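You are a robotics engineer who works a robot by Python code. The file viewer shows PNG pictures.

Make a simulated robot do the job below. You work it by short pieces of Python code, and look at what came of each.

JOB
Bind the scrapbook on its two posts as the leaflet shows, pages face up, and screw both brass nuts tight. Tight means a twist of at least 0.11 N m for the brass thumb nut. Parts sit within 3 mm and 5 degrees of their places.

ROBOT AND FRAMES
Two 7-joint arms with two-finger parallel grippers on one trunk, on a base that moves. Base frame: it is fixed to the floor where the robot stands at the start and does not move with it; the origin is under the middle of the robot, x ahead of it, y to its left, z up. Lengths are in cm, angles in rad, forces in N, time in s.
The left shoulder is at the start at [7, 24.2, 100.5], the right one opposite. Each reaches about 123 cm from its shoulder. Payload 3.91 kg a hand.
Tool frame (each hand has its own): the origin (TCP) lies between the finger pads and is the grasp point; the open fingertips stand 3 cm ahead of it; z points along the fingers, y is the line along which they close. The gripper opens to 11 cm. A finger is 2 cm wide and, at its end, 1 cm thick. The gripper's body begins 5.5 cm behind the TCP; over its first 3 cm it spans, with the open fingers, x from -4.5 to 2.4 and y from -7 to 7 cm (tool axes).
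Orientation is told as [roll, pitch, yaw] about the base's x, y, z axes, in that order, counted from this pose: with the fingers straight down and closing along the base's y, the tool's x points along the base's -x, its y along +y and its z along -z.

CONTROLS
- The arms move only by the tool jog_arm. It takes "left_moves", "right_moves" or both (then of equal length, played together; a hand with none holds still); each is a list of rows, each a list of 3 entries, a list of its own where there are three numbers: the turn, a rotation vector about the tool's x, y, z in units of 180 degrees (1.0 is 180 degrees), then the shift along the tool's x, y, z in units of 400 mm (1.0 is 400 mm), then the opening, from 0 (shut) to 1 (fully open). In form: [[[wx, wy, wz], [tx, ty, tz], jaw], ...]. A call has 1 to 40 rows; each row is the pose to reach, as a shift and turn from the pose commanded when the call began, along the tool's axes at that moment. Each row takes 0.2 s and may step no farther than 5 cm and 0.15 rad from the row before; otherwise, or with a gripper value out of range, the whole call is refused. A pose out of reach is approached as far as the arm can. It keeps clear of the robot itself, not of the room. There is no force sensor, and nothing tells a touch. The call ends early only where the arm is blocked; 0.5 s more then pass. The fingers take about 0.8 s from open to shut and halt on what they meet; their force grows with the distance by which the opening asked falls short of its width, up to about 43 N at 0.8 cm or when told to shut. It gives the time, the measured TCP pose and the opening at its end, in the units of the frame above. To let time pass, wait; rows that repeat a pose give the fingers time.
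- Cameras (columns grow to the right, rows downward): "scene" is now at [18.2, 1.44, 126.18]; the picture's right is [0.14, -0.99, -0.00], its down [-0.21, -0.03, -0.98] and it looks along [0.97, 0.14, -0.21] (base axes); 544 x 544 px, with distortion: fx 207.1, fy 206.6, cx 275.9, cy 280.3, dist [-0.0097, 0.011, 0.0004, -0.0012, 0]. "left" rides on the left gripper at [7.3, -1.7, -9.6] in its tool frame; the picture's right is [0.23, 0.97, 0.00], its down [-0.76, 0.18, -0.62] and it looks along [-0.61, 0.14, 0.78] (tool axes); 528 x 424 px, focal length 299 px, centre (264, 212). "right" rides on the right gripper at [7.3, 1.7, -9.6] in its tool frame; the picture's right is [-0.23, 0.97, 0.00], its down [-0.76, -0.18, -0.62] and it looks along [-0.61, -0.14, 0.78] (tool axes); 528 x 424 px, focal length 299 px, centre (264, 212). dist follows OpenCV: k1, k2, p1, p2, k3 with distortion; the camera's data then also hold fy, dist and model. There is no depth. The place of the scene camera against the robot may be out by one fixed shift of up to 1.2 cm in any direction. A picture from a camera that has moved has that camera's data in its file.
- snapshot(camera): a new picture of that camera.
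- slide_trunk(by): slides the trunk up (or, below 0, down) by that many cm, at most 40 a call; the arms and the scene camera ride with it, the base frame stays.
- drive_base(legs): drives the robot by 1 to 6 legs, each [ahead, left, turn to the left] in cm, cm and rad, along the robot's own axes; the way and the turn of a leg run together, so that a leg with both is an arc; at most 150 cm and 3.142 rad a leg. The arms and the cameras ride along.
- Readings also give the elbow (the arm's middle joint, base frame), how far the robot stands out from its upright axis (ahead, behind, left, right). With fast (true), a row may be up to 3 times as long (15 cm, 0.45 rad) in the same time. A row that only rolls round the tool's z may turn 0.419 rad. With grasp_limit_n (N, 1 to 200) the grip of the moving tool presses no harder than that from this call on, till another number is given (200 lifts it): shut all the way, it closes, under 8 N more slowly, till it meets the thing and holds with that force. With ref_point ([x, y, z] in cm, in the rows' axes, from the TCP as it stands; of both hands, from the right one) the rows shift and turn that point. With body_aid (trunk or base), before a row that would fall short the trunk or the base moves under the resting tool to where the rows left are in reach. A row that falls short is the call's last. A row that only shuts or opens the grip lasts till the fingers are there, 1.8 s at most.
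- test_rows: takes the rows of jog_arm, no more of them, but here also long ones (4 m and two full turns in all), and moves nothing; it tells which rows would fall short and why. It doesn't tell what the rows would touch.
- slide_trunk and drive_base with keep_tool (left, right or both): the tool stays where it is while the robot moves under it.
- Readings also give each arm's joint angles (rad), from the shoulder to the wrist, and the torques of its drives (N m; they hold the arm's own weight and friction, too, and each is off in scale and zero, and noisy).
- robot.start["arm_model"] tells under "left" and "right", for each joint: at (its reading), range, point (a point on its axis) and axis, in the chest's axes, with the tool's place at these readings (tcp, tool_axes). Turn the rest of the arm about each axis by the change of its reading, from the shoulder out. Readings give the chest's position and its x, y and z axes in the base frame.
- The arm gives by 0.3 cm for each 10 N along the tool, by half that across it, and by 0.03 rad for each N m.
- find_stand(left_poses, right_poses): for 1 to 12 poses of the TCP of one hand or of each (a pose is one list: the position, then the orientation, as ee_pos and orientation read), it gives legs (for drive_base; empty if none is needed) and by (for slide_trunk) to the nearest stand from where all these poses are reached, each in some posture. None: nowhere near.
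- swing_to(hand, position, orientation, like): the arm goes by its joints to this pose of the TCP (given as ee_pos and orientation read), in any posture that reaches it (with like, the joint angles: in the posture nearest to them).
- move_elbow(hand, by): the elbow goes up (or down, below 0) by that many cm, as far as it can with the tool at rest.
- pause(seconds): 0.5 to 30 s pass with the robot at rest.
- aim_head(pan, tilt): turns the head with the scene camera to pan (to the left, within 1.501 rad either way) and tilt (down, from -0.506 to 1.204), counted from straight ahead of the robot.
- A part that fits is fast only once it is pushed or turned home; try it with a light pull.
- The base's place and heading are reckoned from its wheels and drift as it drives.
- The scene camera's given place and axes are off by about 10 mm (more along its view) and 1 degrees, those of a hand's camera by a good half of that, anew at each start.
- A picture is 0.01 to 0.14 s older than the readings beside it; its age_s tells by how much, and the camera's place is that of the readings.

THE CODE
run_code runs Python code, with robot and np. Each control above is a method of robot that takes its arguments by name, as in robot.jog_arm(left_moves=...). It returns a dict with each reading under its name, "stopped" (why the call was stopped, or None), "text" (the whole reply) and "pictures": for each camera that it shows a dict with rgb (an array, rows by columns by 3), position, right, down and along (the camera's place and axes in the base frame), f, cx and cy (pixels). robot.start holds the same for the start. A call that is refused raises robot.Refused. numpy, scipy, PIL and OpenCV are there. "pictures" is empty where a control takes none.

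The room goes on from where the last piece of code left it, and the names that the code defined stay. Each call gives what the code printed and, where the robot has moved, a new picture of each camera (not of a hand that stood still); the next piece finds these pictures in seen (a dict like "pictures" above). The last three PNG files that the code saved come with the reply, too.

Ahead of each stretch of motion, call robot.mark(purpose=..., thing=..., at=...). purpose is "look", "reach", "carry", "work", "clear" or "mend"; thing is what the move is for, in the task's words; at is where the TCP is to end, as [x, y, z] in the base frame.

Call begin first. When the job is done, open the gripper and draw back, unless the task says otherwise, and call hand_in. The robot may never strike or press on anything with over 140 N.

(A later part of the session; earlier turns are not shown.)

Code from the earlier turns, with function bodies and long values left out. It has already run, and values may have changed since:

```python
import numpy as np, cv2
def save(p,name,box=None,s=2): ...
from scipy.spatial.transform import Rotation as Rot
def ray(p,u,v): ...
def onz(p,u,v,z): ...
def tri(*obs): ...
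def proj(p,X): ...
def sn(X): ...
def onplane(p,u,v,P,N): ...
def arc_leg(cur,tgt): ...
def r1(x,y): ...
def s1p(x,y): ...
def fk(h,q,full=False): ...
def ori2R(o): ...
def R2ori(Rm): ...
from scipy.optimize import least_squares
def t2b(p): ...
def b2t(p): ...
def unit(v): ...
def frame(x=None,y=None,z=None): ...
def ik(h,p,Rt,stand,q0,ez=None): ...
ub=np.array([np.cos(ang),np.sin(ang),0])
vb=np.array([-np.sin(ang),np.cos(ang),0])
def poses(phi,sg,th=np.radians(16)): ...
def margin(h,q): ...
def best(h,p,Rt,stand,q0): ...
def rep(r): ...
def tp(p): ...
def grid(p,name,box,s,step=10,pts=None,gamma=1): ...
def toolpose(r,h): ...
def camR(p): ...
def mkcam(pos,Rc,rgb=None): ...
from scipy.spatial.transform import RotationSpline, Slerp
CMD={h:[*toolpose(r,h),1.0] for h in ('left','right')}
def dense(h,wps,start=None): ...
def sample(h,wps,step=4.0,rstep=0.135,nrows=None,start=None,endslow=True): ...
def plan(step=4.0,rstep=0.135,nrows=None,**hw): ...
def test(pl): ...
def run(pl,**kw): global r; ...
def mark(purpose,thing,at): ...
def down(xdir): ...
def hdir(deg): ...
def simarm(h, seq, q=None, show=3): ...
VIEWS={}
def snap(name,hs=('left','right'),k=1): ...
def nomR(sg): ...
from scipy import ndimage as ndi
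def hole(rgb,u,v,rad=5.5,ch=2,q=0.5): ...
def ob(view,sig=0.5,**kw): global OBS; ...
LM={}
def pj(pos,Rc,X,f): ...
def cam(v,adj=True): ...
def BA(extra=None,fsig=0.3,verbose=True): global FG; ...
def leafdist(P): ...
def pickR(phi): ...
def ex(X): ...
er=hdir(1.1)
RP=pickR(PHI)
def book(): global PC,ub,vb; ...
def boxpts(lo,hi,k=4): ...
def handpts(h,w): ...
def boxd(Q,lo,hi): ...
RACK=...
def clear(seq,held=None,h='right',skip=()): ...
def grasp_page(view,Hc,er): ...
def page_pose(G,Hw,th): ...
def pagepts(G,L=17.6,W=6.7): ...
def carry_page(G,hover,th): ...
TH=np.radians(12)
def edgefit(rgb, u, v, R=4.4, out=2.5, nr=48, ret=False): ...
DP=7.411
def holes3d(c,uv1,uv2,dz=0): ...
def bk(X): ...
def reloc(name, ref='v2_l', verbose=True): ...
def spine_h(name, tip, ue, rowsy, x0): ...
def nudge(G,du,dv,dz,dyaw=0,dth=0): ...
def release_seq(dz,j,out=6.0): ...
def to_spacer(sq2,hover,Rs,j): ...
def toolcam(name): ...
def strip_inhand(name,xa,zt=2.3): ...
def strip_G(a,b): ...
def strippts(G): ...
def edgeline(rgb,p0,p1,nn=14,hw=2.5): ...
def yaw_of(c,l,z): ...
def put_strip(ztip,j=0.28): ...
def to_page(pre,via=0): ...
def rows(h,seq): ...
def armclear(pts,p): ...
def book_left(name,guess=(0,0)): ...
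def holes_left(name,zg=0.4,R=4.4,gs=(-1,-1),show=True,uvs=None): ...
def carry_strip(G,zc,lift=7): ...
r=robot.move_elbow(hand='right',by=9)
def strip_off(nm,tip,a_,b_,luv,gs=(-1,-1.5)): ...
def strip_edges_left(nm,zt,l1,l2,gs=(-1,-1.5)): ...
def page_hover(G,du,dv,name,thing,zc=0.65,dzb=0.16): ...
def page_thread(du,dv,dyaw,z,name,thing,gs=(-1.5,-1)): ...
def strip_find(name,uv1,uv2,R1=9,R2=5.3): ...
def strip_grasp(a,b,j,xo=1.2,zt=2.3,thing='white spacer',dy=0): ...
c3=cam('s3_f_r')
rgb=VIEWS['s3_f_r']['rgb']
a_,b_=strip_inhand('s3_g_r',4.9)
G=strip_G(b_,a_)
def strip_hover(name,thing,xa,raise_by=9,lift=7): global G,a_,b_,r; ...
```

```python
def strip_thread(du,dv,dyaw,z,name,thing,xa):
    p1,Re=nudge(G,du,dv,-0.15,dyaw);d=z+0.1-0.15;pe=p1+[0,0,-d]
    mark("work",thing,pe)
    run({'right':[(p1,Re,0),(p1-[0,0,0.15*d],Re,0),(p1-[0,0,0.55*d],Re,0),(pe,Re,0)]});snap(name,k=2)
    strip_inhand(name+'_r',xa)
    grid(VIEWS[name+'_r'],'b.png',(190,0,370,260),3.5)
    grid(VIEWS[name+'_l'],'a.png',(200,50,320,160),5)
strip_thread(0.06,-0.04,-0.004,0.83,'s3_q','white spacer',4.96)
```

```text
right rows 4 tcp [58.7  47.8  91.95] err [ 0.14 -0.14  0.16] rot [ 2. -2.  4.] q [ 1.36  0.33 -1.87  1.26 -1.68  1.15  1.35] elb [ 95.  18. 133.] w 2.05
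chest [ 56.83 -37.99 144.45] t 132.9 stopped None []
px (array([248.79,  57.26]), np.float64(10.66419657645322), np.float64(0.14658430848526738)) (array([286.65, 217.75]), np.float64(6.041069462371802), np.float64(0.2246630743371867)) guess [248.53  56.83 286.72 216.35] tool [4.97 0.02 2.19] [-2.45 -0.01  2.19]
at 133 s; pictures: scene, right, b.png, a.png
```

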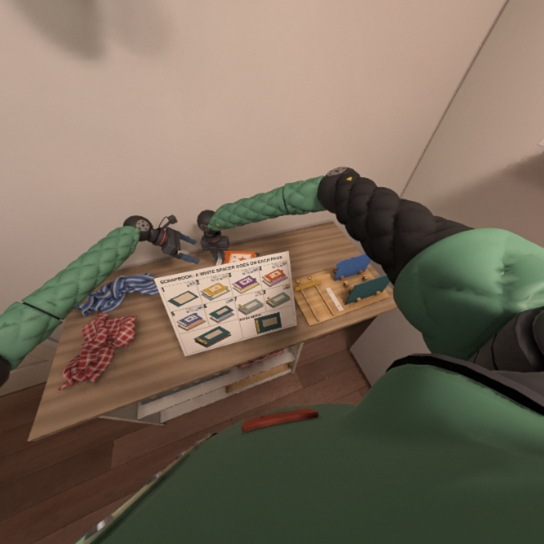

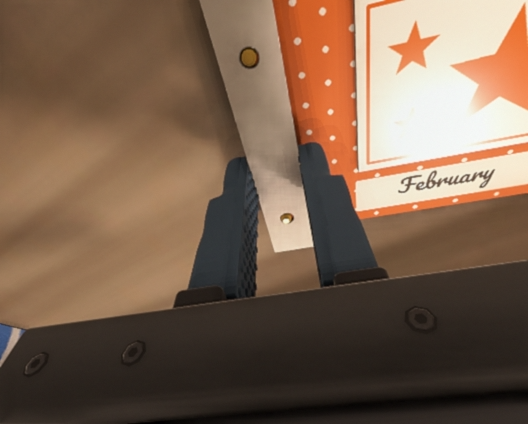

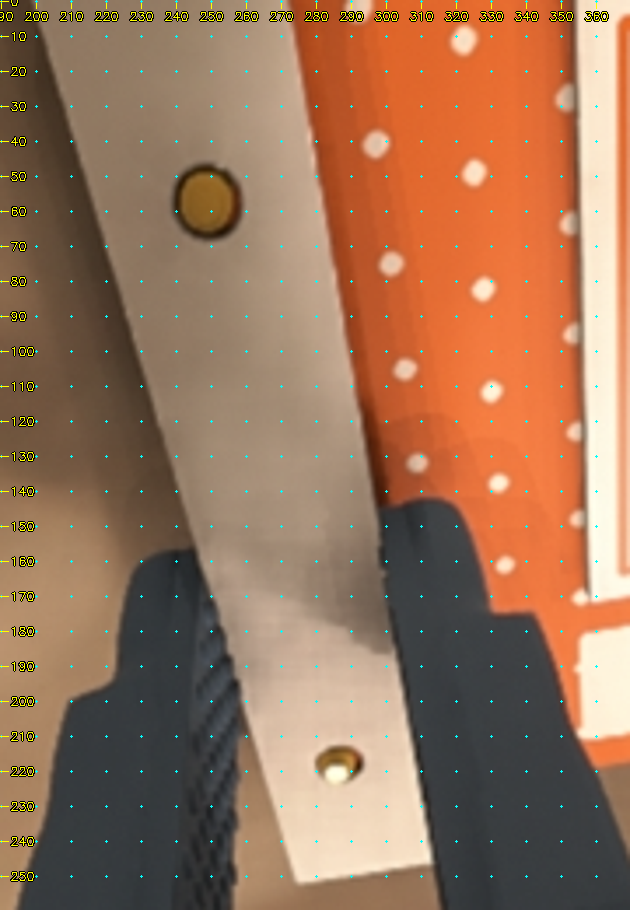

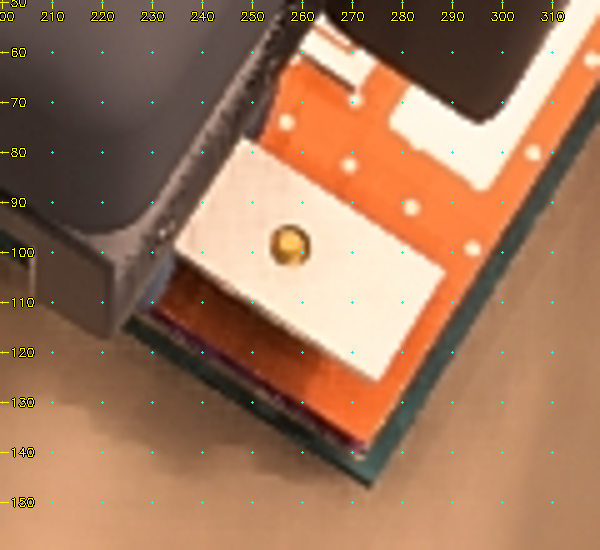

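```python
sq=put_strip(87.92);sq=[(p-0.03*ub,Rq,j) for p,Rq,j in sq]
mark("work","white spacer",sq[-1][0]);run({'right':sq})
gB=np.array([105.8,20.8,95.55]);pre=gB+[-0.5,0,8.5]
pl=plan(right=to_page(pre),rstep=0.14);clear(pl['right'])
mark("reach","blue page",pre);run(pl);V=snap('b_h',k=3)
c=cam('b_h_r')
grid(VIEWS['b_h_r'],'a.png',(200,0,440,300),3.6,gamma=0.7,pts=proj(c,[LM[k] for k in ('blTL','blTab')]+[[116.57,20.8,99.8]]))
save(VIEWS['b_h_l'],'b.png',(90,0,420,200),3);print(book_left('b_h_l',(-1.5,-1)))
```

```text
right rows 3 tcp [58.53 47.84 90.85] err [-0.03 -0.1   0.18] rot [ 0. -4. -1.] q [ 1.34  0.32 -1.88  1.24 -1.68  1.15  1.35] elb [ 95.  19. 131.] w 3.09
chest [ 56.84 -38.   144.45] t 133.9 stopped None []
{'other-body': (2.1, 0), 'other-fing': (4.8, 0), 'other-wrist': (4.7, 0), 'rack-fing': (1.5, 18), 'table-fing': (3.7, 0), 'wall-cam': (3.3, 0)}
right rows 19 tcp [105.26  20.71 104.22] err [-0.04 -0.09  0.17] rot [ 0. -4.  3.] q [ 1.58  1.12 -2.13  2.09 -2.24  1.74  2.66] elb [128.  -6. 143.] w 2.67
chest [ 57.24 -38.22 144.73] t 138.8 stopped None []
(array([-0.09,  0.14, -0.02]), array([0.69, 0.1 ]))
at 139 s; pictures: scene, right, a.png, b.png
```

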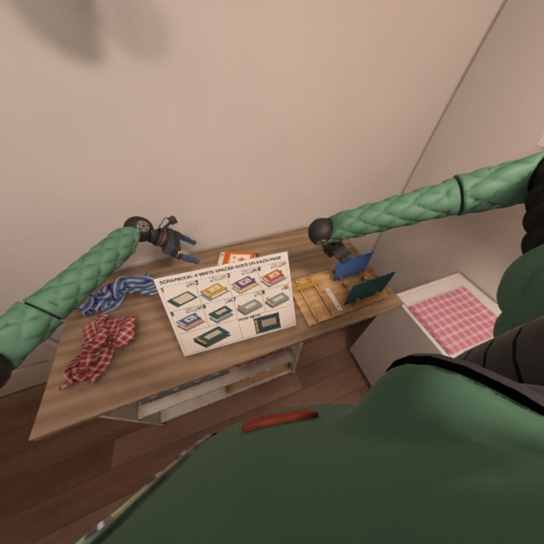

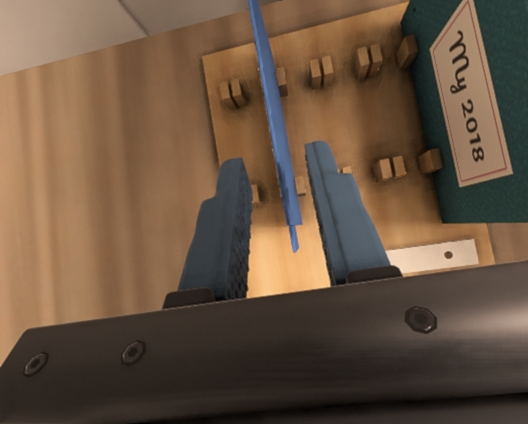

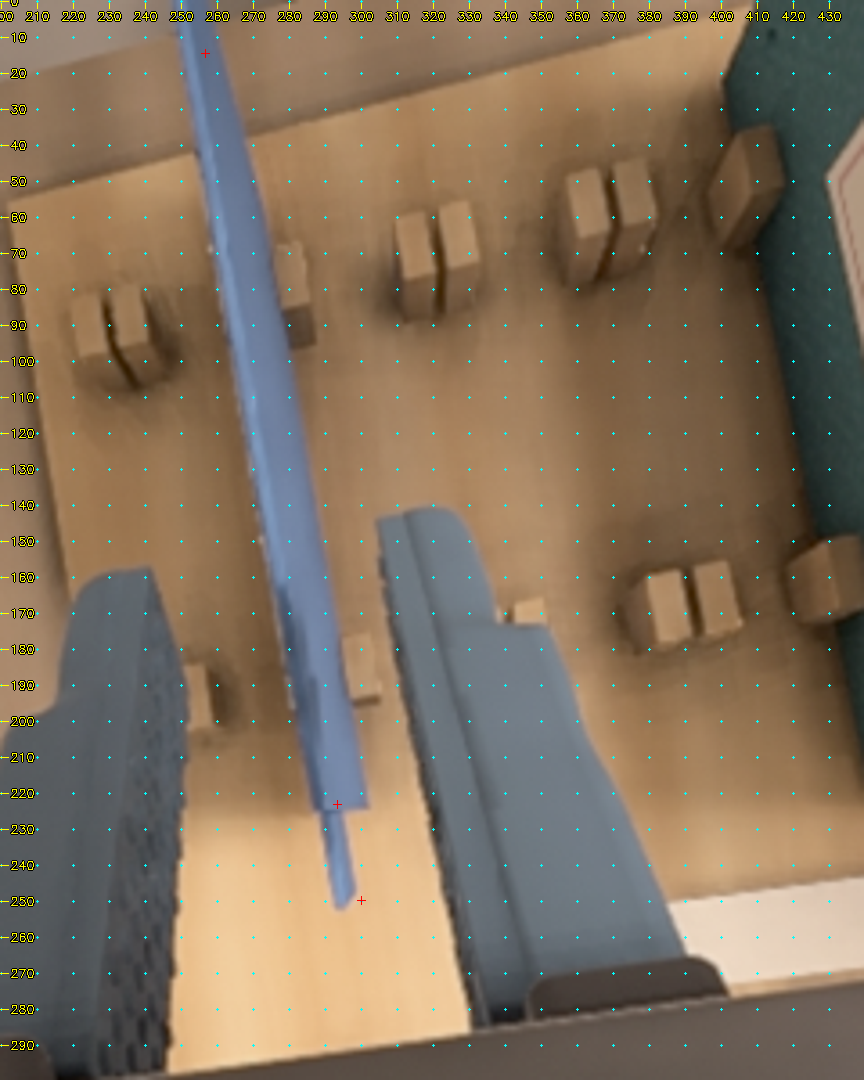

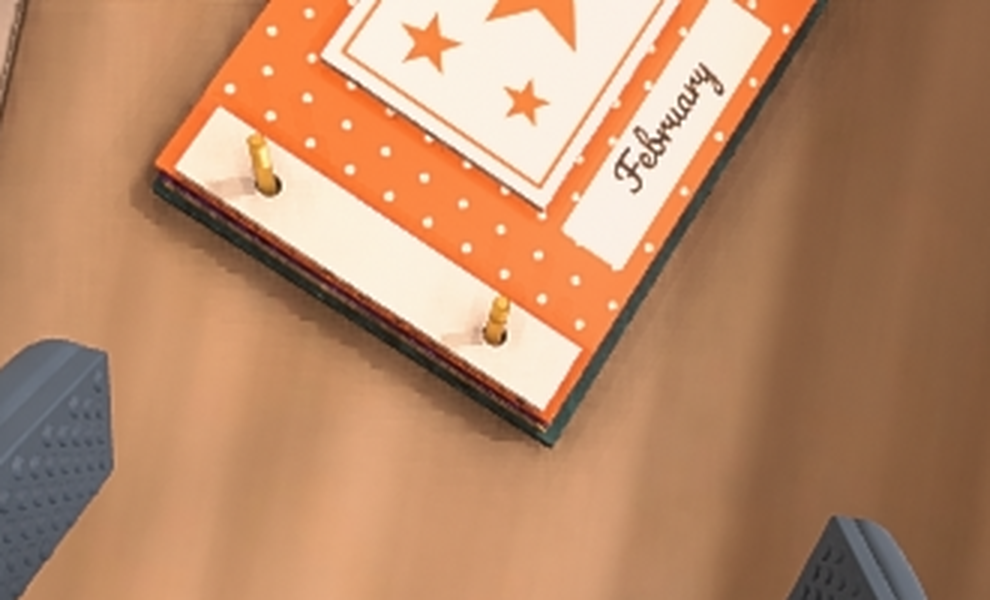

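```python
def edgeline(rgb,p0,p1,nn=14,hw=2.5,sgn=0):
    p0=np.array(p0,float);p1=np.array(p1,float);d=unit(p1-p0);nrm=np.array([-d[1],d[0]]);im=rgb.astype(float);P=[]
    for a in np.linspace(0,1,nn):
        c=p0+a*(p1-p0);t=np.arange(-hw,hw+.01,0.1);xy=c+t[:,None]*nrm
        pr=np.mean([np.stack([ndi.map_coordinates(im[:,:,k],[xy[:,1]+o*d[1],xy[:,0]+o*d[0]],order=1,mode='nearest') for k in range(3)],1) for o in (-1,0,1)],0)
        gg=np.gradient(pr,axis=0);gg=np.linalg.norm(gg,axis=1) if sgn==0 else np.maximum(sgn*gg[:,0],0)+1e-6
        gr=ndi.gaussian_filter1d(gg,4);wt=np.maximum(gr-0.6*gr.max(),0)
        P.append(c+nrm*(wt@t)/wt.sum())
    P=np.array(P);a=(P-p0)@d;b=(P-p0)@nrm
    s=least_squares(lambda x:x[0]+x[1]*a-b,[0,0],loss='cauchy',f_scale=0.3).x;Ln=np.linalg.norm(p1-p0)
    return p0+nrm*s[0],p1+nrm*(s[0]+s[1]*Ln),np.std(s[0]+s[1]*a-b)
def book_left(name,guess=(0,0)):
    c=cam('v2_l');out=[];gs=np.array(guess,float)
    for nm,g_ in (('v2_l',np.zeros(2)),(name,gs)):
        rgb=VIEWS[nm]['rgb']
        l1=edgeline(rgb,np.array([150,68])+g_,np.array([268,145.5])+g_,nn=24,hw=2.5,sgn=1)
        l1=edgeline(rgb,l1[0],l1[1],nn=24,hw=1.8,sgn=1)
        l2=edgeline(rgb,np.array([278,143.5])+g_,np.array([291,123])+g_,nn=8,hw=2.2,sgn=1)
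        l2=edgeline(rgb,l2[0],l2[1],nn=8,hw=1.8,sgn=1)
        y,u,_=yaw_of(c,l1,86.25);m=bk(onz(c,*(l2[0]+l2[1])/2,86.44));out.append([u,m[1]-y*m[0],y,l1[2],l2[2]])
    d=np.array(out[1])-np.array(out[0]);return np.array([d[0],d[1],d[2]]),np.array(out[1][3:])
for nm in ('o_i_l','o_j_l','b_h_l'): print(book_left(nm,(-1.5,-1)))
Xb=onz(c,288.3,224.3,99.8);print(Xb,onz(c,251,1,99.8))
gB=np.array([Xb[0]+1.1,Xb[1]+0.08,95.55])
pl=plan(right=[(gB,RP,0.22)],step=3,rstep=0.07);pl['right']+=[(gB,RP,0.22),(gB,RP,0.0)]
mark("reach","blue page",gB)
run(pl);V=snap('b_g',('right',),k=2)
del RACK['bl']
G=grasp_page('b_g_r',np.array([Xb[0]+16.05,Xb[1]+0.3,93.2]),er);print(G[0],proj(cam('b_g_r'),Xb))
w=carry_page(G,PC+[0,0,0.6],TH);pl=plan(right=w)
clear(pl['right'],pagepts(G));q=simarm('right',pl['right'],show=6)
im=np.hstack([VIEWS['o_g_r']['rgb'][:240,220:320],VIEWS['b_g_r']['rgb'][:240,220:320]]);grid(im,'b.png',(0,0,200,240),4,gamma=0.7)
```

```text
(array([-0.04,  0.16,  0.  ]), array([0.06, 0.05]))
(array([-0.06,  0.15,  0.  ]), array([0.07, 0.09]))
(array([-0.11,  0.14,  0.  ]), array([0.07, 0.08]))
[104.64  20.8   99.8 ] [117.42  21.01  99.8 ]
right rows 7 tcp [105.62  20.78  95.82] err [-0.12 -0.1   0.27] rot [1. 1. 6.] q [ 1.45  0.97 -2.22  1.95 -2.36  1.83  2.78] elb [124.   0. 139.] w 0.4
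chest [ 57.13 -38.29 144.64] t 140.9 stopped None []
[ 6.27  0.1  13.94] [[261.08 198.6 ]]
{'leaf-wrist': (4.6, 0), 'table-body': (2.5, 25), 'table-cam': (4.8, 25), 'table-held': (1.8, 0), 'wall-cam': (1.8, 25), 'wall-held': (4.3, 22), 'wall-wrist': (4.5, 25)}
0 [105.7  20.9  97.7] res 0.0 [ 1.47  0.99 -2.21  1.98 -2.34  1.83  2.76] elb [125.   1. 139.] wr [ 90.  21. 109.] [10.0, 15.3]
6 [104.3  22.1 118.8] res 0.0 [ 1.76  1.24 -2.01  2.2  -2.08  1.76  2.42] elb [131. -11. 147.] wr [ 94.  20. 135.] [22.3, 31.9]
12 [ 94.7  30.8 119.6] res 0.0 [ 1.71  1.24 -1.89  2.11 -1.83  1.11  1.92] elb [131. -10. 146.] wr [ 96.  24. 137.] [23.8, 36.6]
18 [ 85.   39.4 110.5] res 0.0 [ 1.32  1.08 -1.65  1.76 -1.03  0.69  0.8 ] elb [127.  -3. 137.] wr [ 99.  36. 123.] [22.3, 30.5]
24 [74.5 46.  94.8] res 0.0 [ 0.92  0.61 -1.31  1.05 -0.51  1.29 -0.18] elb [109.   7. 117.] wr [93. 50. 99.] [22.5, 14.8]
25 [73.8 46.2 93.7] res 0.0 [ 0.92  0.57 -1.3   0.99 -0.5   1.35 -0.23] elb [108.   7. 116.] wr [92. 51. 97.] [21.5, 14.1]
at 141 s; pictures: scene, right, b.png
```

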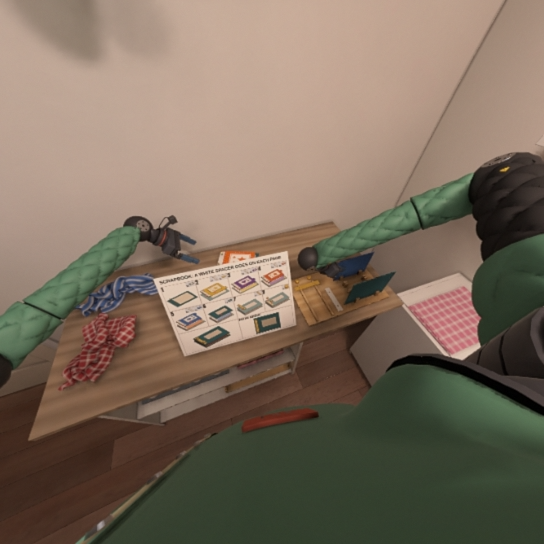

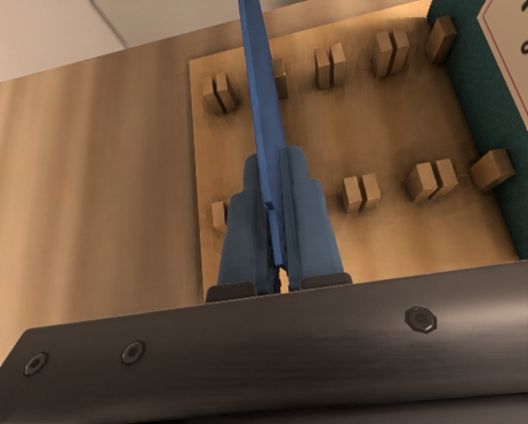

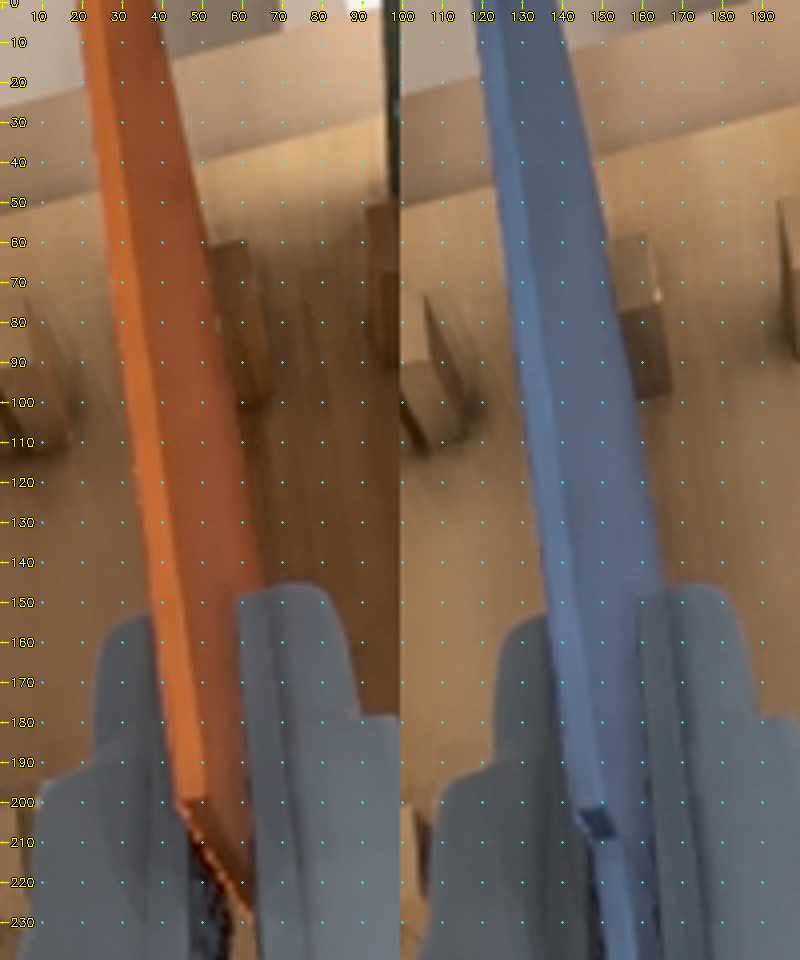

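```python
page_hover(G,-0.52,0.07,'b_i','blue page',dzb=0.1)
holes_left('b_i_l',0.62,gs=(-1.5,-1))
```

```text
right rows 27 tcp [73.13 46.47 93.92] err [-0.18 -0.02  0.25] rot [ 3. -3. -1.] q [ 0.95  0.58 -1.35  0.99 -0.47  1.33 -0.24] elb [107.   7. 118.] w 0.4
chest [ 57.02 -38.16 144.56] t 147.2 stopped None []
book [-0.03  0.15] 0.0028 [0.09 0.08] px [([256.79, 97.42], 4.25, 0.07), ([172.08, 41.43], 4.49, 0.09)]
 by spacing [-0.19  0.    0.71] yaw -0.0002
 at z [-0.15  0.03  0.62] yaw -0.0002
at 147 s; pictures: scene, right, b.png, a.png
```

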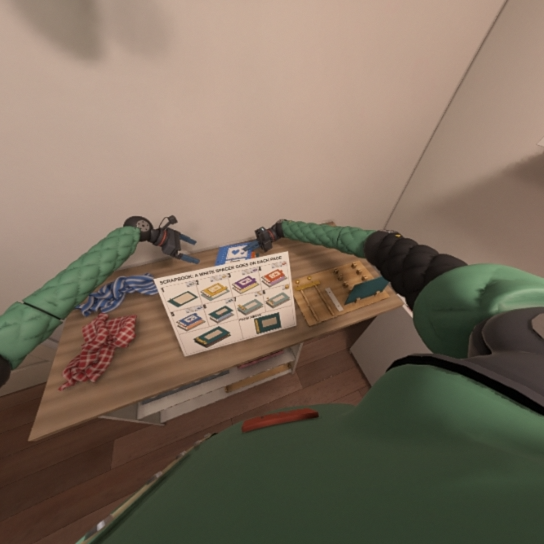

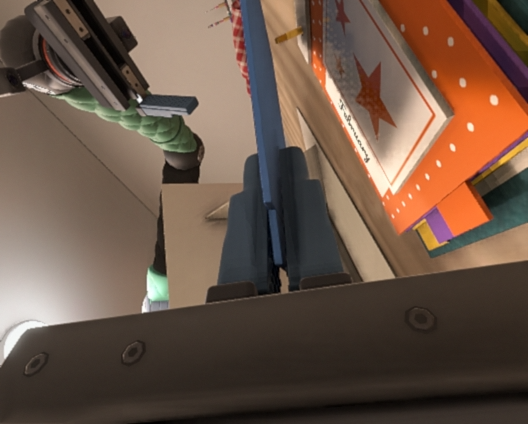

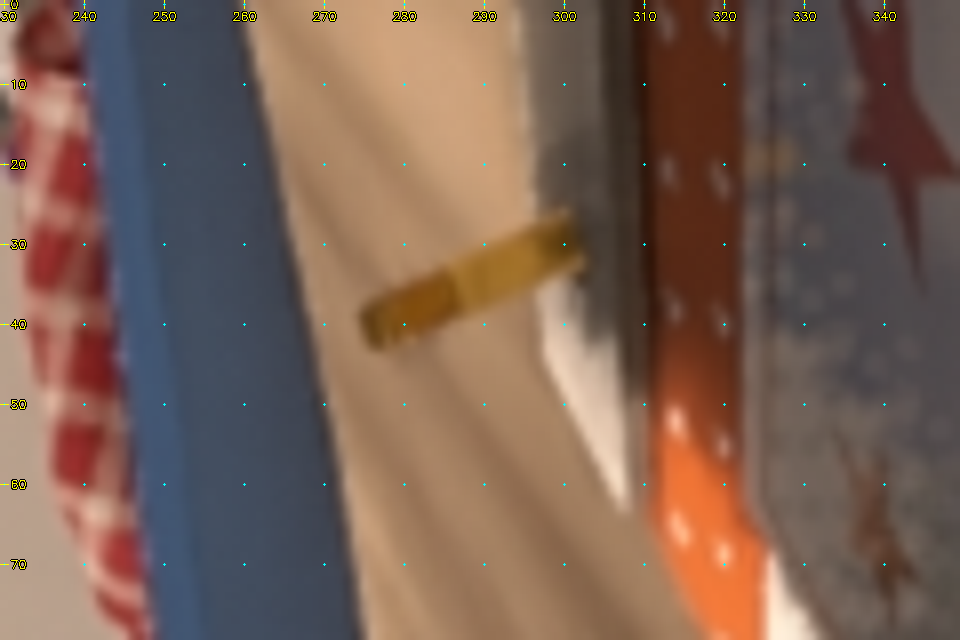

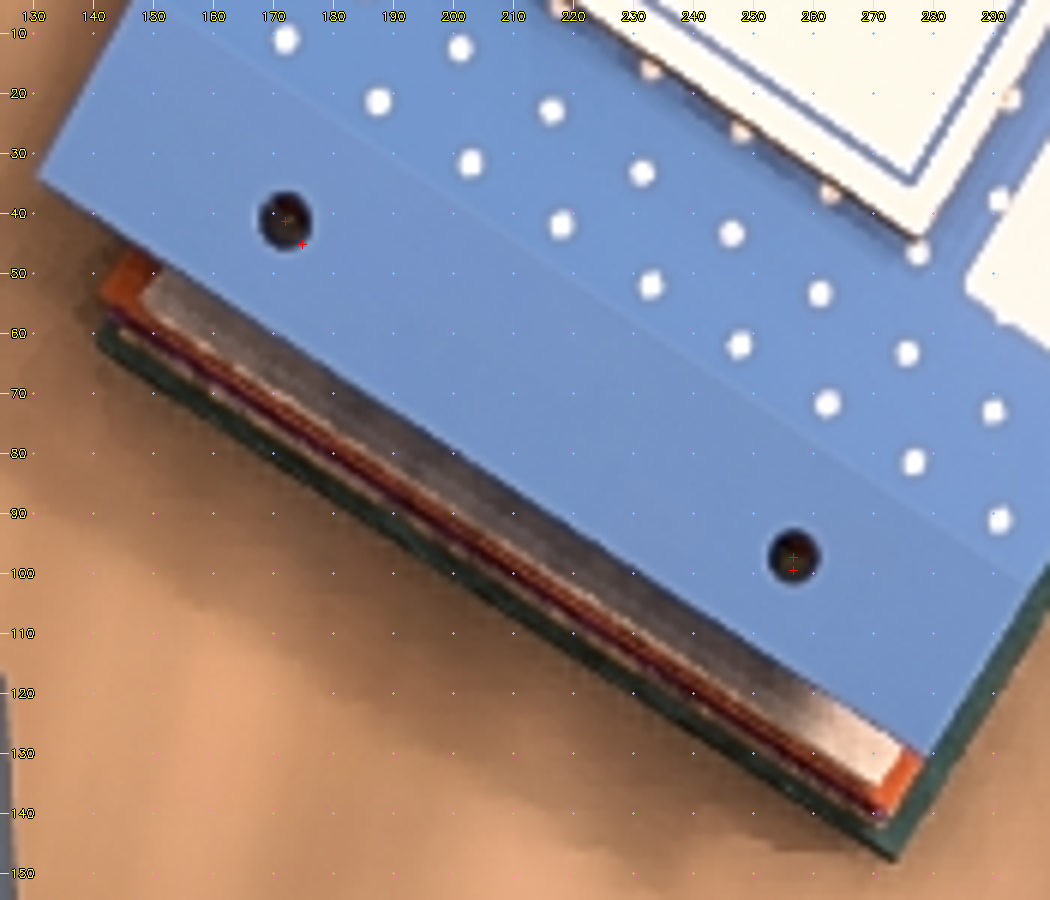

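```python
page_thread(0.125,-0.07,0,0.72,'b_j','blue page')
```

```text
right rows 4 tcp [73.43 46.29 92.9 ] err [ 0.03 -0.09  0.2 ] rot [ 3. -3. -1.] q [ 0.95  0.57 -1.35  0.97 -0.47  1.34 -0.26] elb [107.   7. 118.] w 0.4
chest [ 57.02 -38.16 144.56] t 148.3 stopped None []
book [-0.06  0.15] 0.0032 [0.07 0.12] px [([257.01, 101.7], 3.62, 0.26), ([175.8, 47.61], 4.02, 0.24)]
 by spacing [-0.04 -0.08 -0.16] yaw -0.0056
 at z [-0.01 -0.06 -0.22] yaw -0.0056
at 148 s; pictures: scene, right, a.png
```

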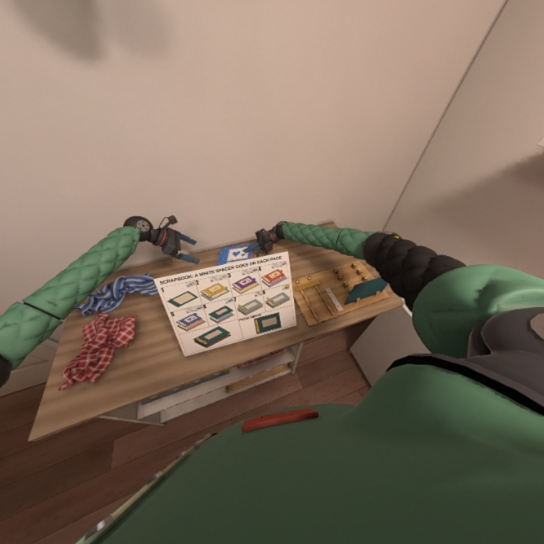

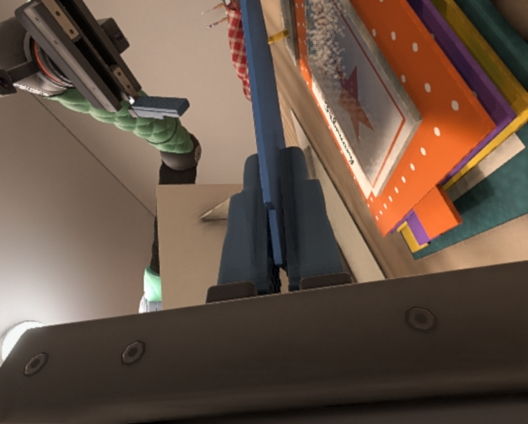

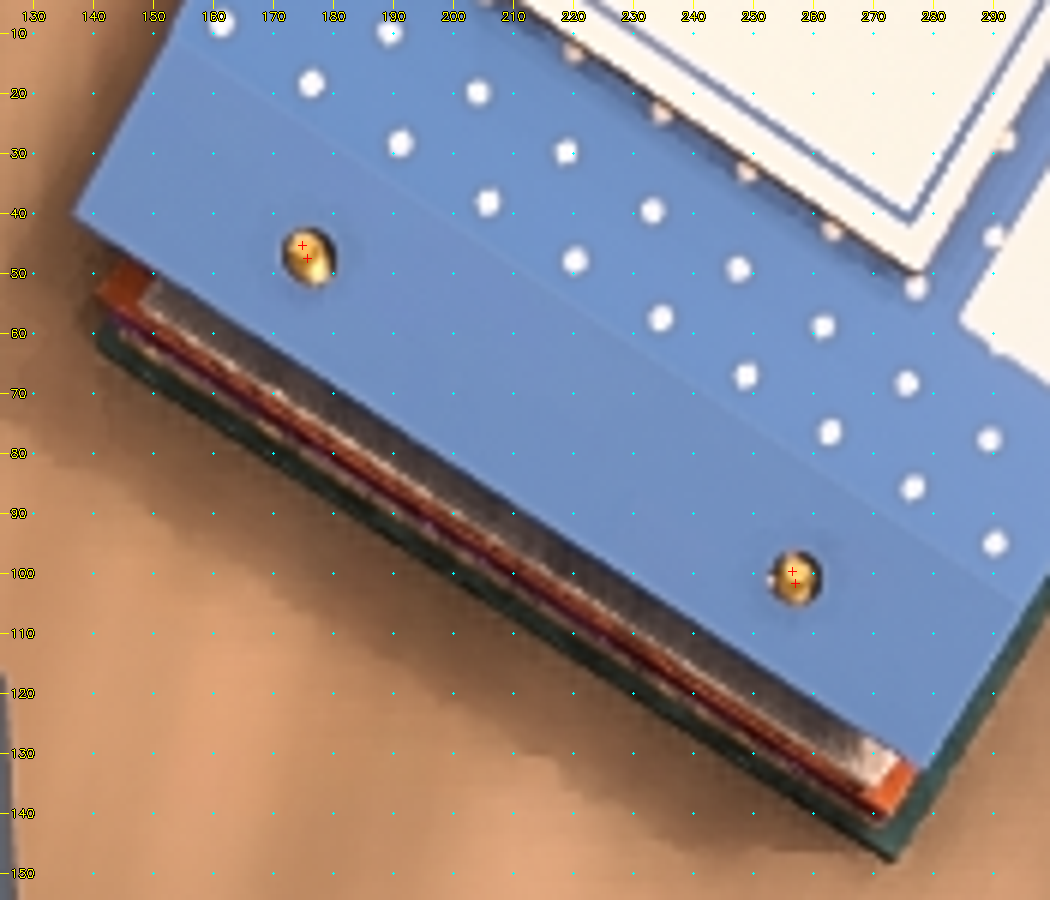

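```python
sq,sq2=release_seq(0.7,0.33,6.4);sq=[(p+0.03*vb,Rq,j) for p,Rq,j in sq]
clear(sq+sq2)
RACK['gr']=([102.9,7.6,86.5],[122.4,8.5,100.6])
R4=down(hdir(90.3));hv=np.array([100.15,12.25,91.4]);j4=3.3/11
st=list(sq2[-1]);Ri=lambda a: Slerp([0,1],Rot.from_matrix([st[1],R4]))(a).as_matrix()
w=[([88,39,100],Ri(0.35),None),([96,28,100],Ri(0.75),j4),([99.8,16,96.5],R4,j4),(hv+[0,0,1.2],R4,j4),(hv,R4,j4)]
sq3=sq2+sample('right',w,start=st);clear(sq3);clear([(hv-[0,0,1.9],R4,j4)]);q=simarm('right',sq3,show=4)
mark("work","blue page",sq[-1][0]);run({'right':sq})
print(test({'right':sq3}))
```

```text
{'table-body': (0.8, 6), 'table-cam': (3.0, 1), 'table-fing': (2.2, 5), 'table-wrist': (3.9, 1), 'wall-cam': (1.6, 0), 'wall-wrist': (4.3, 0)}
{'rack-body': (0.9, 16), 'rack-fing': (2.8, 17), 'table-body': (0.8, 0), 'table-cam': (3.0, 0), 'table-fing': (2.2, 0), 'table-wrist': (3.9, 0), 'wall-cam': (2.0, 0), 'wall-wrist': (4.7, 0)}
{'rack-body': (0.9, 0), 'rack-fing': (2.8, 0), 'rack-wrist': (3.9, 0), 'table-fing': (0.4, 0)}
0 [75.9 46.  92. ] res 0.0 [ 0.92  0.58 -1.35  0.95 -0.46  1.37 -0.27] elb [108.   7. 117.] wr [94. 51. 95.] [22.5, 13.9]
4 [83.9 42.7 97.8] res 0.0 [ 0.99  0.8  -1.4   1.22 -0.58  1.26 -0.14] elb [117.   3. 123.] wr [101.  47. 105.] [28.5, 18.6]
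8 [ 91.2  35.4 100. ] res 0.0 [ 1.16  1.04 -1.58  1.59 -1.04  1.07  0.21] elb [126.  -3. 132.] wr [103.  38. 115.] [25.7, 24.5]
12 [97.8 23.6 99.4] res 0.0 [ 1.24  1.24 -1.72  1.95 -1.64  1.09  0.66] elb [131. -11. 137.] wr [102.  24. 118.] [20.2, 19.3]
16 [100.1  12.3  92.7] res 0.0 [ 1.14  1.33 -1.82  2.12 -2.04  1.08  0.92] elb [133. -16. 137.] wr [100.  12. 112.] [19.6, 6.7]
17 [100.2  12.2  91.4] res 0.0 [ 1.13  1.32 -1.83  2.11 -2.05  1.06  0.92] elb [133. -16. 136.] wr [100.  12. 110.] [19.5, 5.8]
right rows 6 tcp [73.6  46.38 92.22] err [ 0.16 -0.02  0.22] rot [ 1. -5.  0.] q [ 0.94  0.56 -1.34  0.95 -0.47  1.35 -0.27] elb [107.   7. 117.] w 3.59
chest [ 57.02 -38.19 144.56] t 150.4 stopped None []
every row is in reach
at 150 s; pictures: scene, right
```

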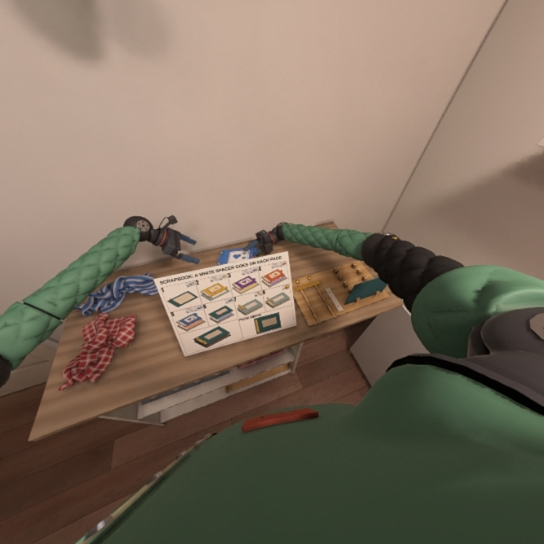

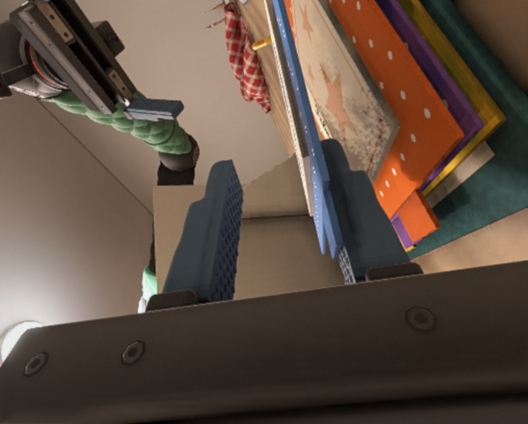

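```python
mark("reach","white spacer",hv);run({'right':sq3});V=snap('s4_h',k=3)
c=cam('s4_h_r');gs=proj(c,[[100.15,15.54,87.12],[100.19,8.11,87.12]]);print(gs)
grid(VIEWS['s4_h_r'],'a.png',(200,0,440,280),3.5,pts=gs)
save(VIEWS['s4_h_l'],'b.png',(90,0,420,200),3);print(book_left('s4_h_l',(-1.5,-1)))
a_,b_=strip_find('s4_h_r',gs[0],gs[1],8,4.8)
```

```text
right rows 18 tcp [100.05  12.33  91.58] err [-0.1   0.08  0.18] rot [ 5. -3.  5.] q [ 1.2   1.31 -1.89  2.1  -2.06  1.06  0.94] elb [133. -16. 137.] w 3.26
chest [ 57.3  -38.47 144.39] t 155.0 stopped None []
[[263.86  88.02]
 [291.85 215.66]]
(array([-0.09,  0.14,  0.  ]), array([0.05, 0.12]))
in tool [3.37 0.02 4.4 ] [-4.04  0.    4.4 ] 0.12815966751720728 0.10395665221745232
at 155 s; pictures: scene, right, a.png, b.png
```

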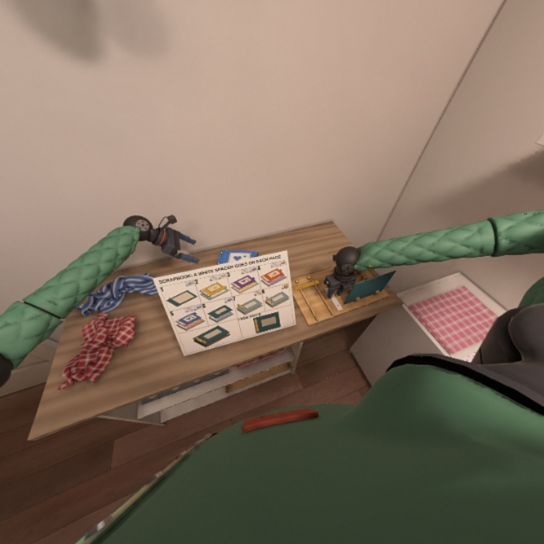

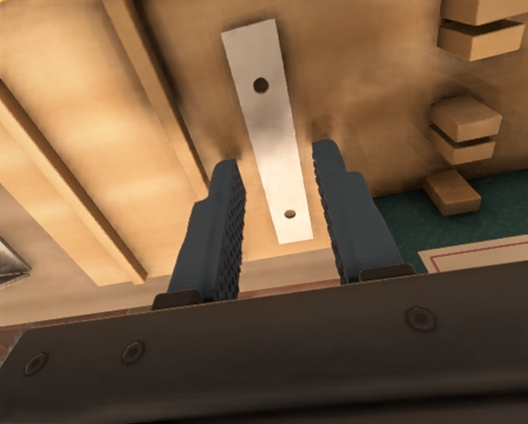

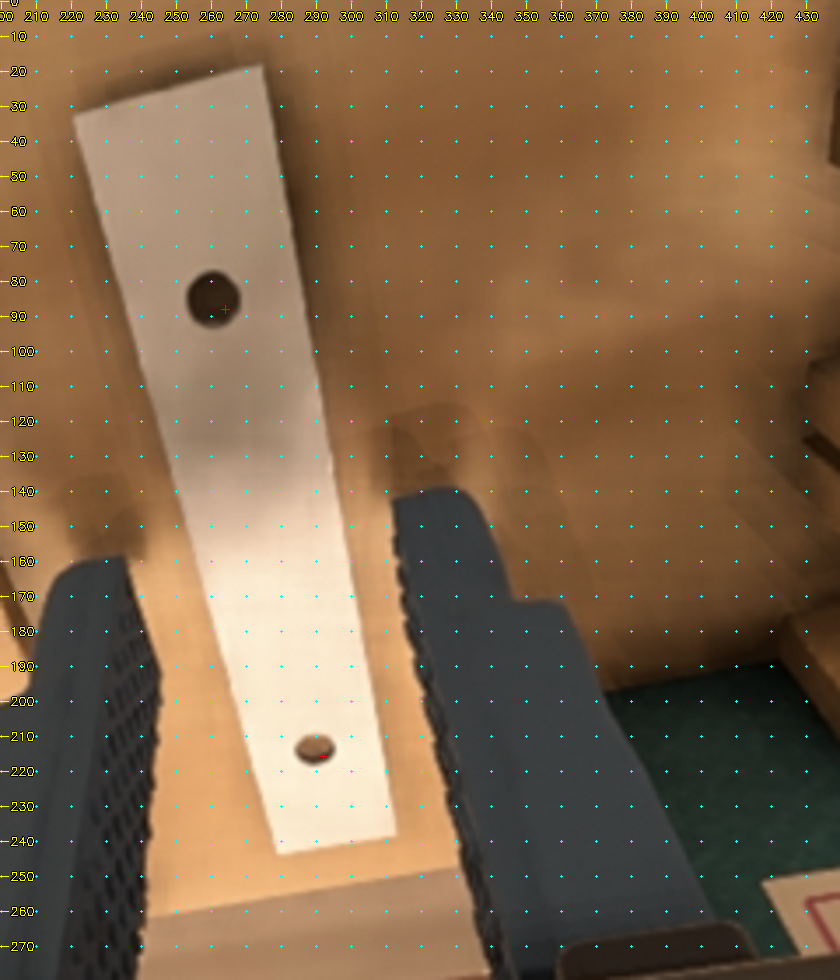

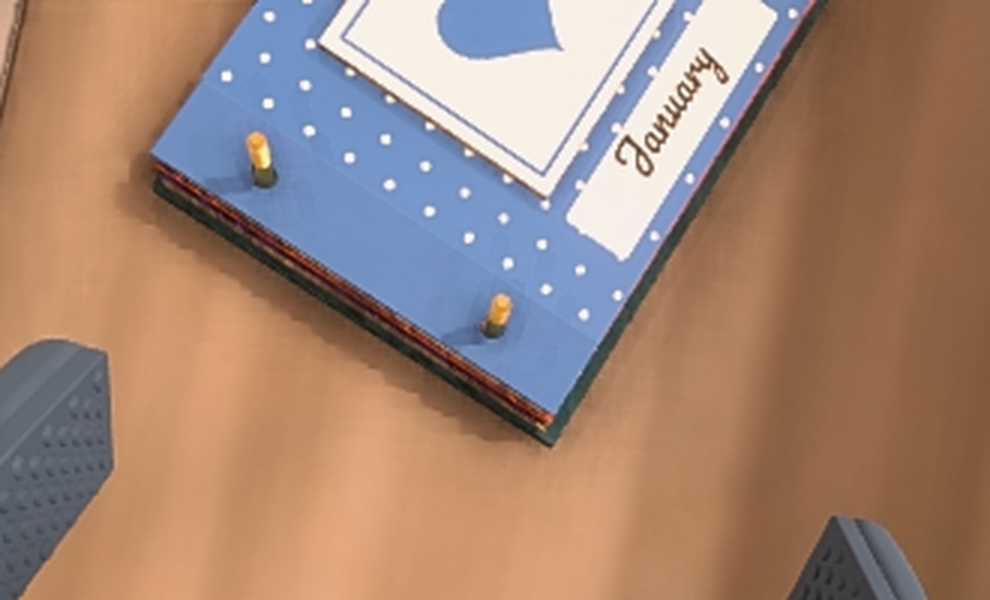

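```python
strip_grasp(a_,b_,3.0/11,xo=-0.34,zt=2.56);V=snap('s4_g',('right',),k=2)
a_,b_=strip_inhand('s4_g_r',3.37,2.56)
grid(VIEWS['s4_g_r'],'a.png',(200,0,400,280),3.5)
```

```text
right rows 7 tcp [100.25  12.22  89.79] err [ 0.08 -0.03  0.23] rot [-0.  1. -4.] q [ 1.18  1.29 -1.9   2.08 -2.07  1.03  0.95] elb [132. -16. 137.] w 2.08
chest [ 57.2  -38.56 144.73] t 156.8 stopped None []
px (array([258.93,  98.53]), np.float64(8.681245677644215), np.float64(0.08686410161518708)) (array([291.93, 234.  ]), np.float64(5.062834984002761), np.float64(0.10922450511339547)) guess [259.37  99.43 291.74 235.39] tool [ 3.38 -0.02  2.66] [-4.03  0.02  2.66]
at 157 s; pictures: scene, right, a.png
```

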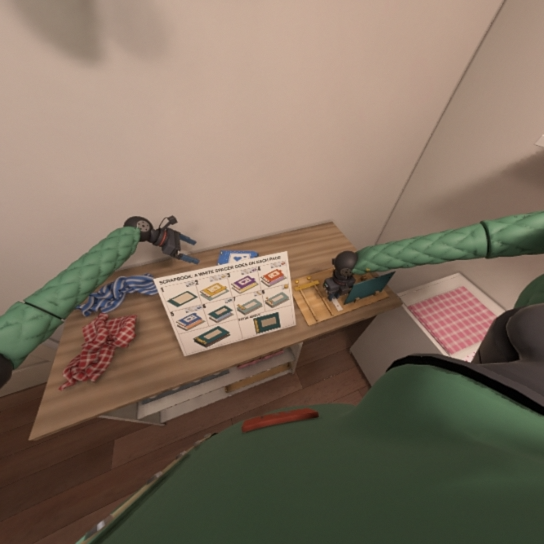

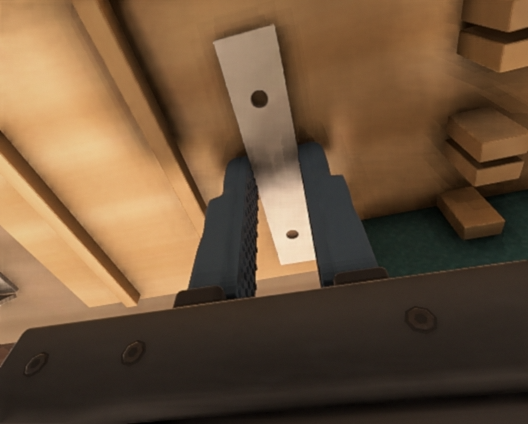

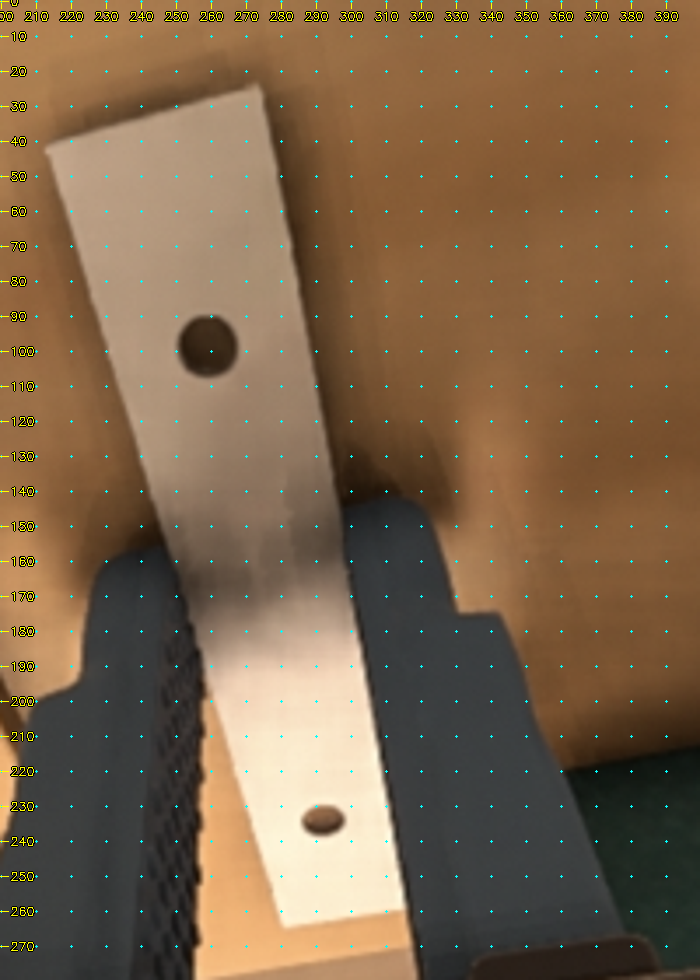

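```python
G=strip_G(b_,a_);BOFF=-0.12*ub+0.08*vb
w=carry_strip(G,0.8);pl=plan(right=w);clear(pl['right'],strippts(G));q=simarm('right',pl['right'],show=5)
```

```text
{'other-body': (2.1, 18), 'rack-body': (0.9, 0), 'rack-fing': (2.9, 0), 'rack-held': (1.6, 1), 'table-fing': (2.6, 0), 'table-held': (2.5, 0), 'wall-cam': (1.8, 17)}
0 [100.2  12.3  91.7] res 0.0 [ 1.19  1.31 -1.9   2.1  -2.05  1.05  0.94] elb [133. -16. 137.] wr [100.  12. 111.] [19.5, 6.0]
5 [94.1 26.2 99.5] res 0.0 [ 1.32  1.11 -1.79  1.96 -1.84  1.21  0.95] elb [128.  -5. 137.] wr [ 94.  26. 118.] [14.7, 22.9]
10 [81.4 40.4 99.5] res 0.0 [ 1.33  0.78 -1.74  1.64 -1.76  1.26  1.12] elb [117.   8. 134.] wr [ 81.  40. 118.] [17.9, 30.2]
15 [64.3 48.4 97.2] res 0.0 [ 1.31  0.44 -1.71  1.34 -1.74  1.28  1.29] elb [101.  17. 131.] wr [ 64.  48. 116.] [15.8, 31.7]
18 [59.1 49.4 93.1] res 0.0 [ 1.27  0.32 -1.71  1.21 -1.76  1.25  1.3 ] elb [ 95.  19. 128.] wr [ 59.  49. 112.] [12.9, 30.6]
at 157 s; pictures: none, as the robot has not moved
```

```python
def strip_inhand(name,xa,zt=None):
    zt=zt or ZT
    c=toolcam(name);gs=proj(c,[[xa,0,zt],[xa-DP,0,zt]]);rgb=VIEWS[name]['rgb']
    f1=edgefit(rgb,*gs[0],9.5 if xa>4 else 8.7,3);f2=edgefit(rgb,*gs[1],5.8 if xa>4 else 5.2)
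    a,b=holes3d(c,f1[0],f2[0]);print('px',f1[0],round(f1[2],2),f2[0],round(f2[2],2),'tool',a,b)
    return a,b
ZT=2.66
strip_hover('s4_p','white spacer',3.38,raise_by=0)
```

```text
{'other-body': (2.1, 18), 'rack-body': (0.9, 0), 'rack-fing': (2.9, 0), 'rack-held': (1.6, 1), 'table-fing': (2.6, 0), 'table-held': (2.5, 0), 'wall-cam': (1.8, 17)}
right rows 19 tcp [59.24 49.35 93.29] err [ 0.13 -0.07  0.14] rot [ 2. -4.  4.] q [ 1.27  0.34 -1.71  1.23 -1.78  1.26  1.31] elb [ 96.  17. 129.] w 2.08
chest [ 56.84 -37.9  144.82] t 161.7 stopped None []
px [259.13  98.57] 0.08 [291.98 234.01] 0.1 tool [ 3.37 -0.01  2.66] [-4.04  0.02  2.66]
kin [-0.01  3.79  0.78] [ 0.02 -3.62  0.75]
at 162 s; pictures: scene, right, a.png, b.png
```

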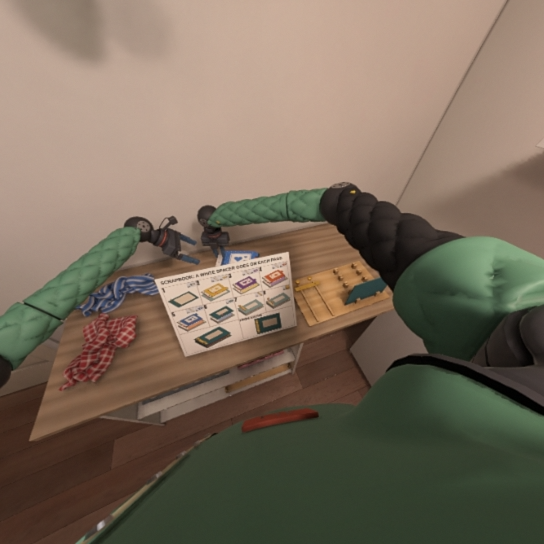

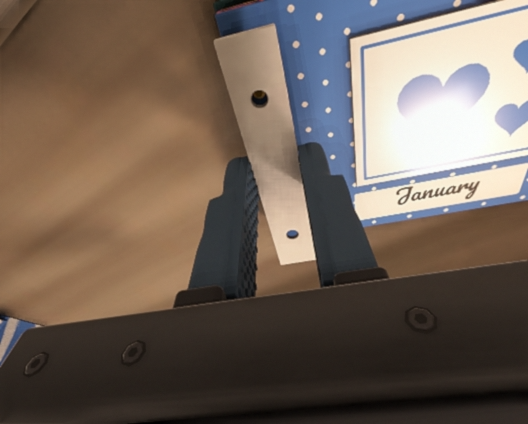

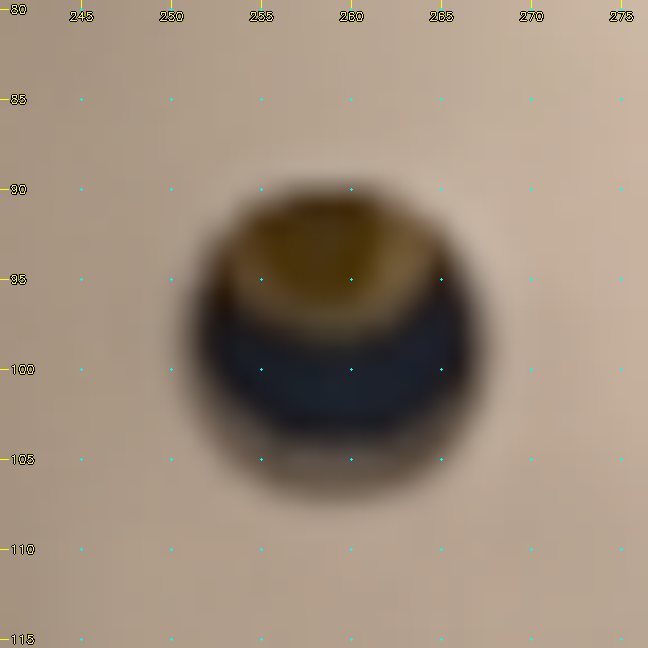

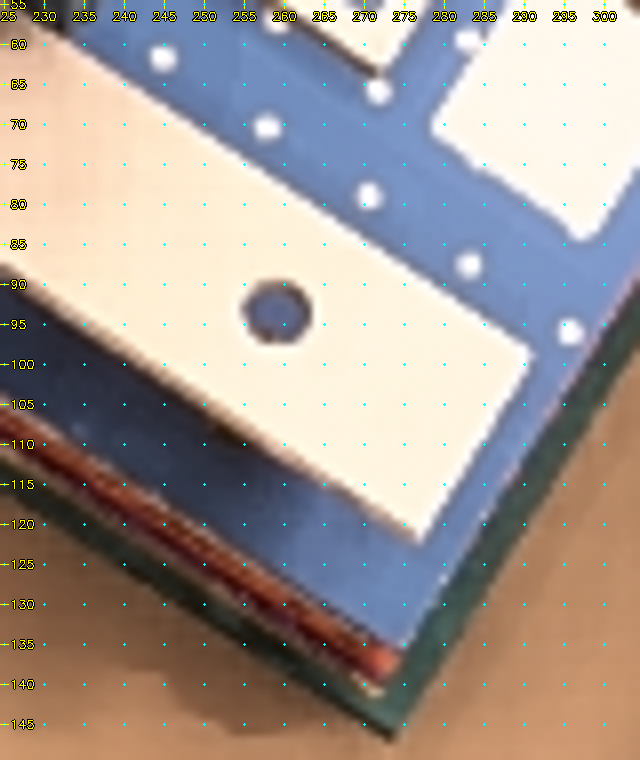

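```python
strip_off('s4_p',(258.9,92.2),a_,b_,(259.1,93.5),gs=(-1.5,-1))
strip_edges_left('s4_p_l',0.76,((236,61),(288,96.5)),((228,89.5),(274,120)),gs=(-1.5,-1))
```

```text
far: tip [-0.03  3.8   0.  ] hole-tip [ 0.02 -0.01  0.78] kin yaw 0.0033
book [0.07 0.2 ] 0.0038 [0.1  0.08] near px (array([259.26,  93.57]), np.float64(4.170688707717156), np.float64(0.09573281752800787)) hole-tip [ 0.05 -0.05  0.75]
[ 1.16 -0.96  0.76] [ 1.19 -5.73  0.76] 0.02
[-1.17 -1.64  0.76] [-1.04 -5.77  0.76] 0.42
at 162 s; pictures: none, as the robot has not moved
```

```python
strip_thread(-0.02,0.03,-0.002,0.77,'s4_q','white spacer',3.37)
```

```text
right rows 4 tcp [59.17 49.36 92.41] err [ 0.08 -0.1   0.13] rot [ 2. -4.  6.] q [ 1.26  0.34 -1.71  1.22 -1.78  1.25  1.31] elb [ 95.  17. 129.] w 2.08
chest [ 56.81 -37.9  144.82] t 162.8 stopped None []
px [259.33  98.72] 0.09 [292.07 234.2 ] 0.18 tool [ 3.37 -0.    2.65] [-4.04  0.02  2.65]
at 163 s; pictures: scene, right, b.png, a.png
```

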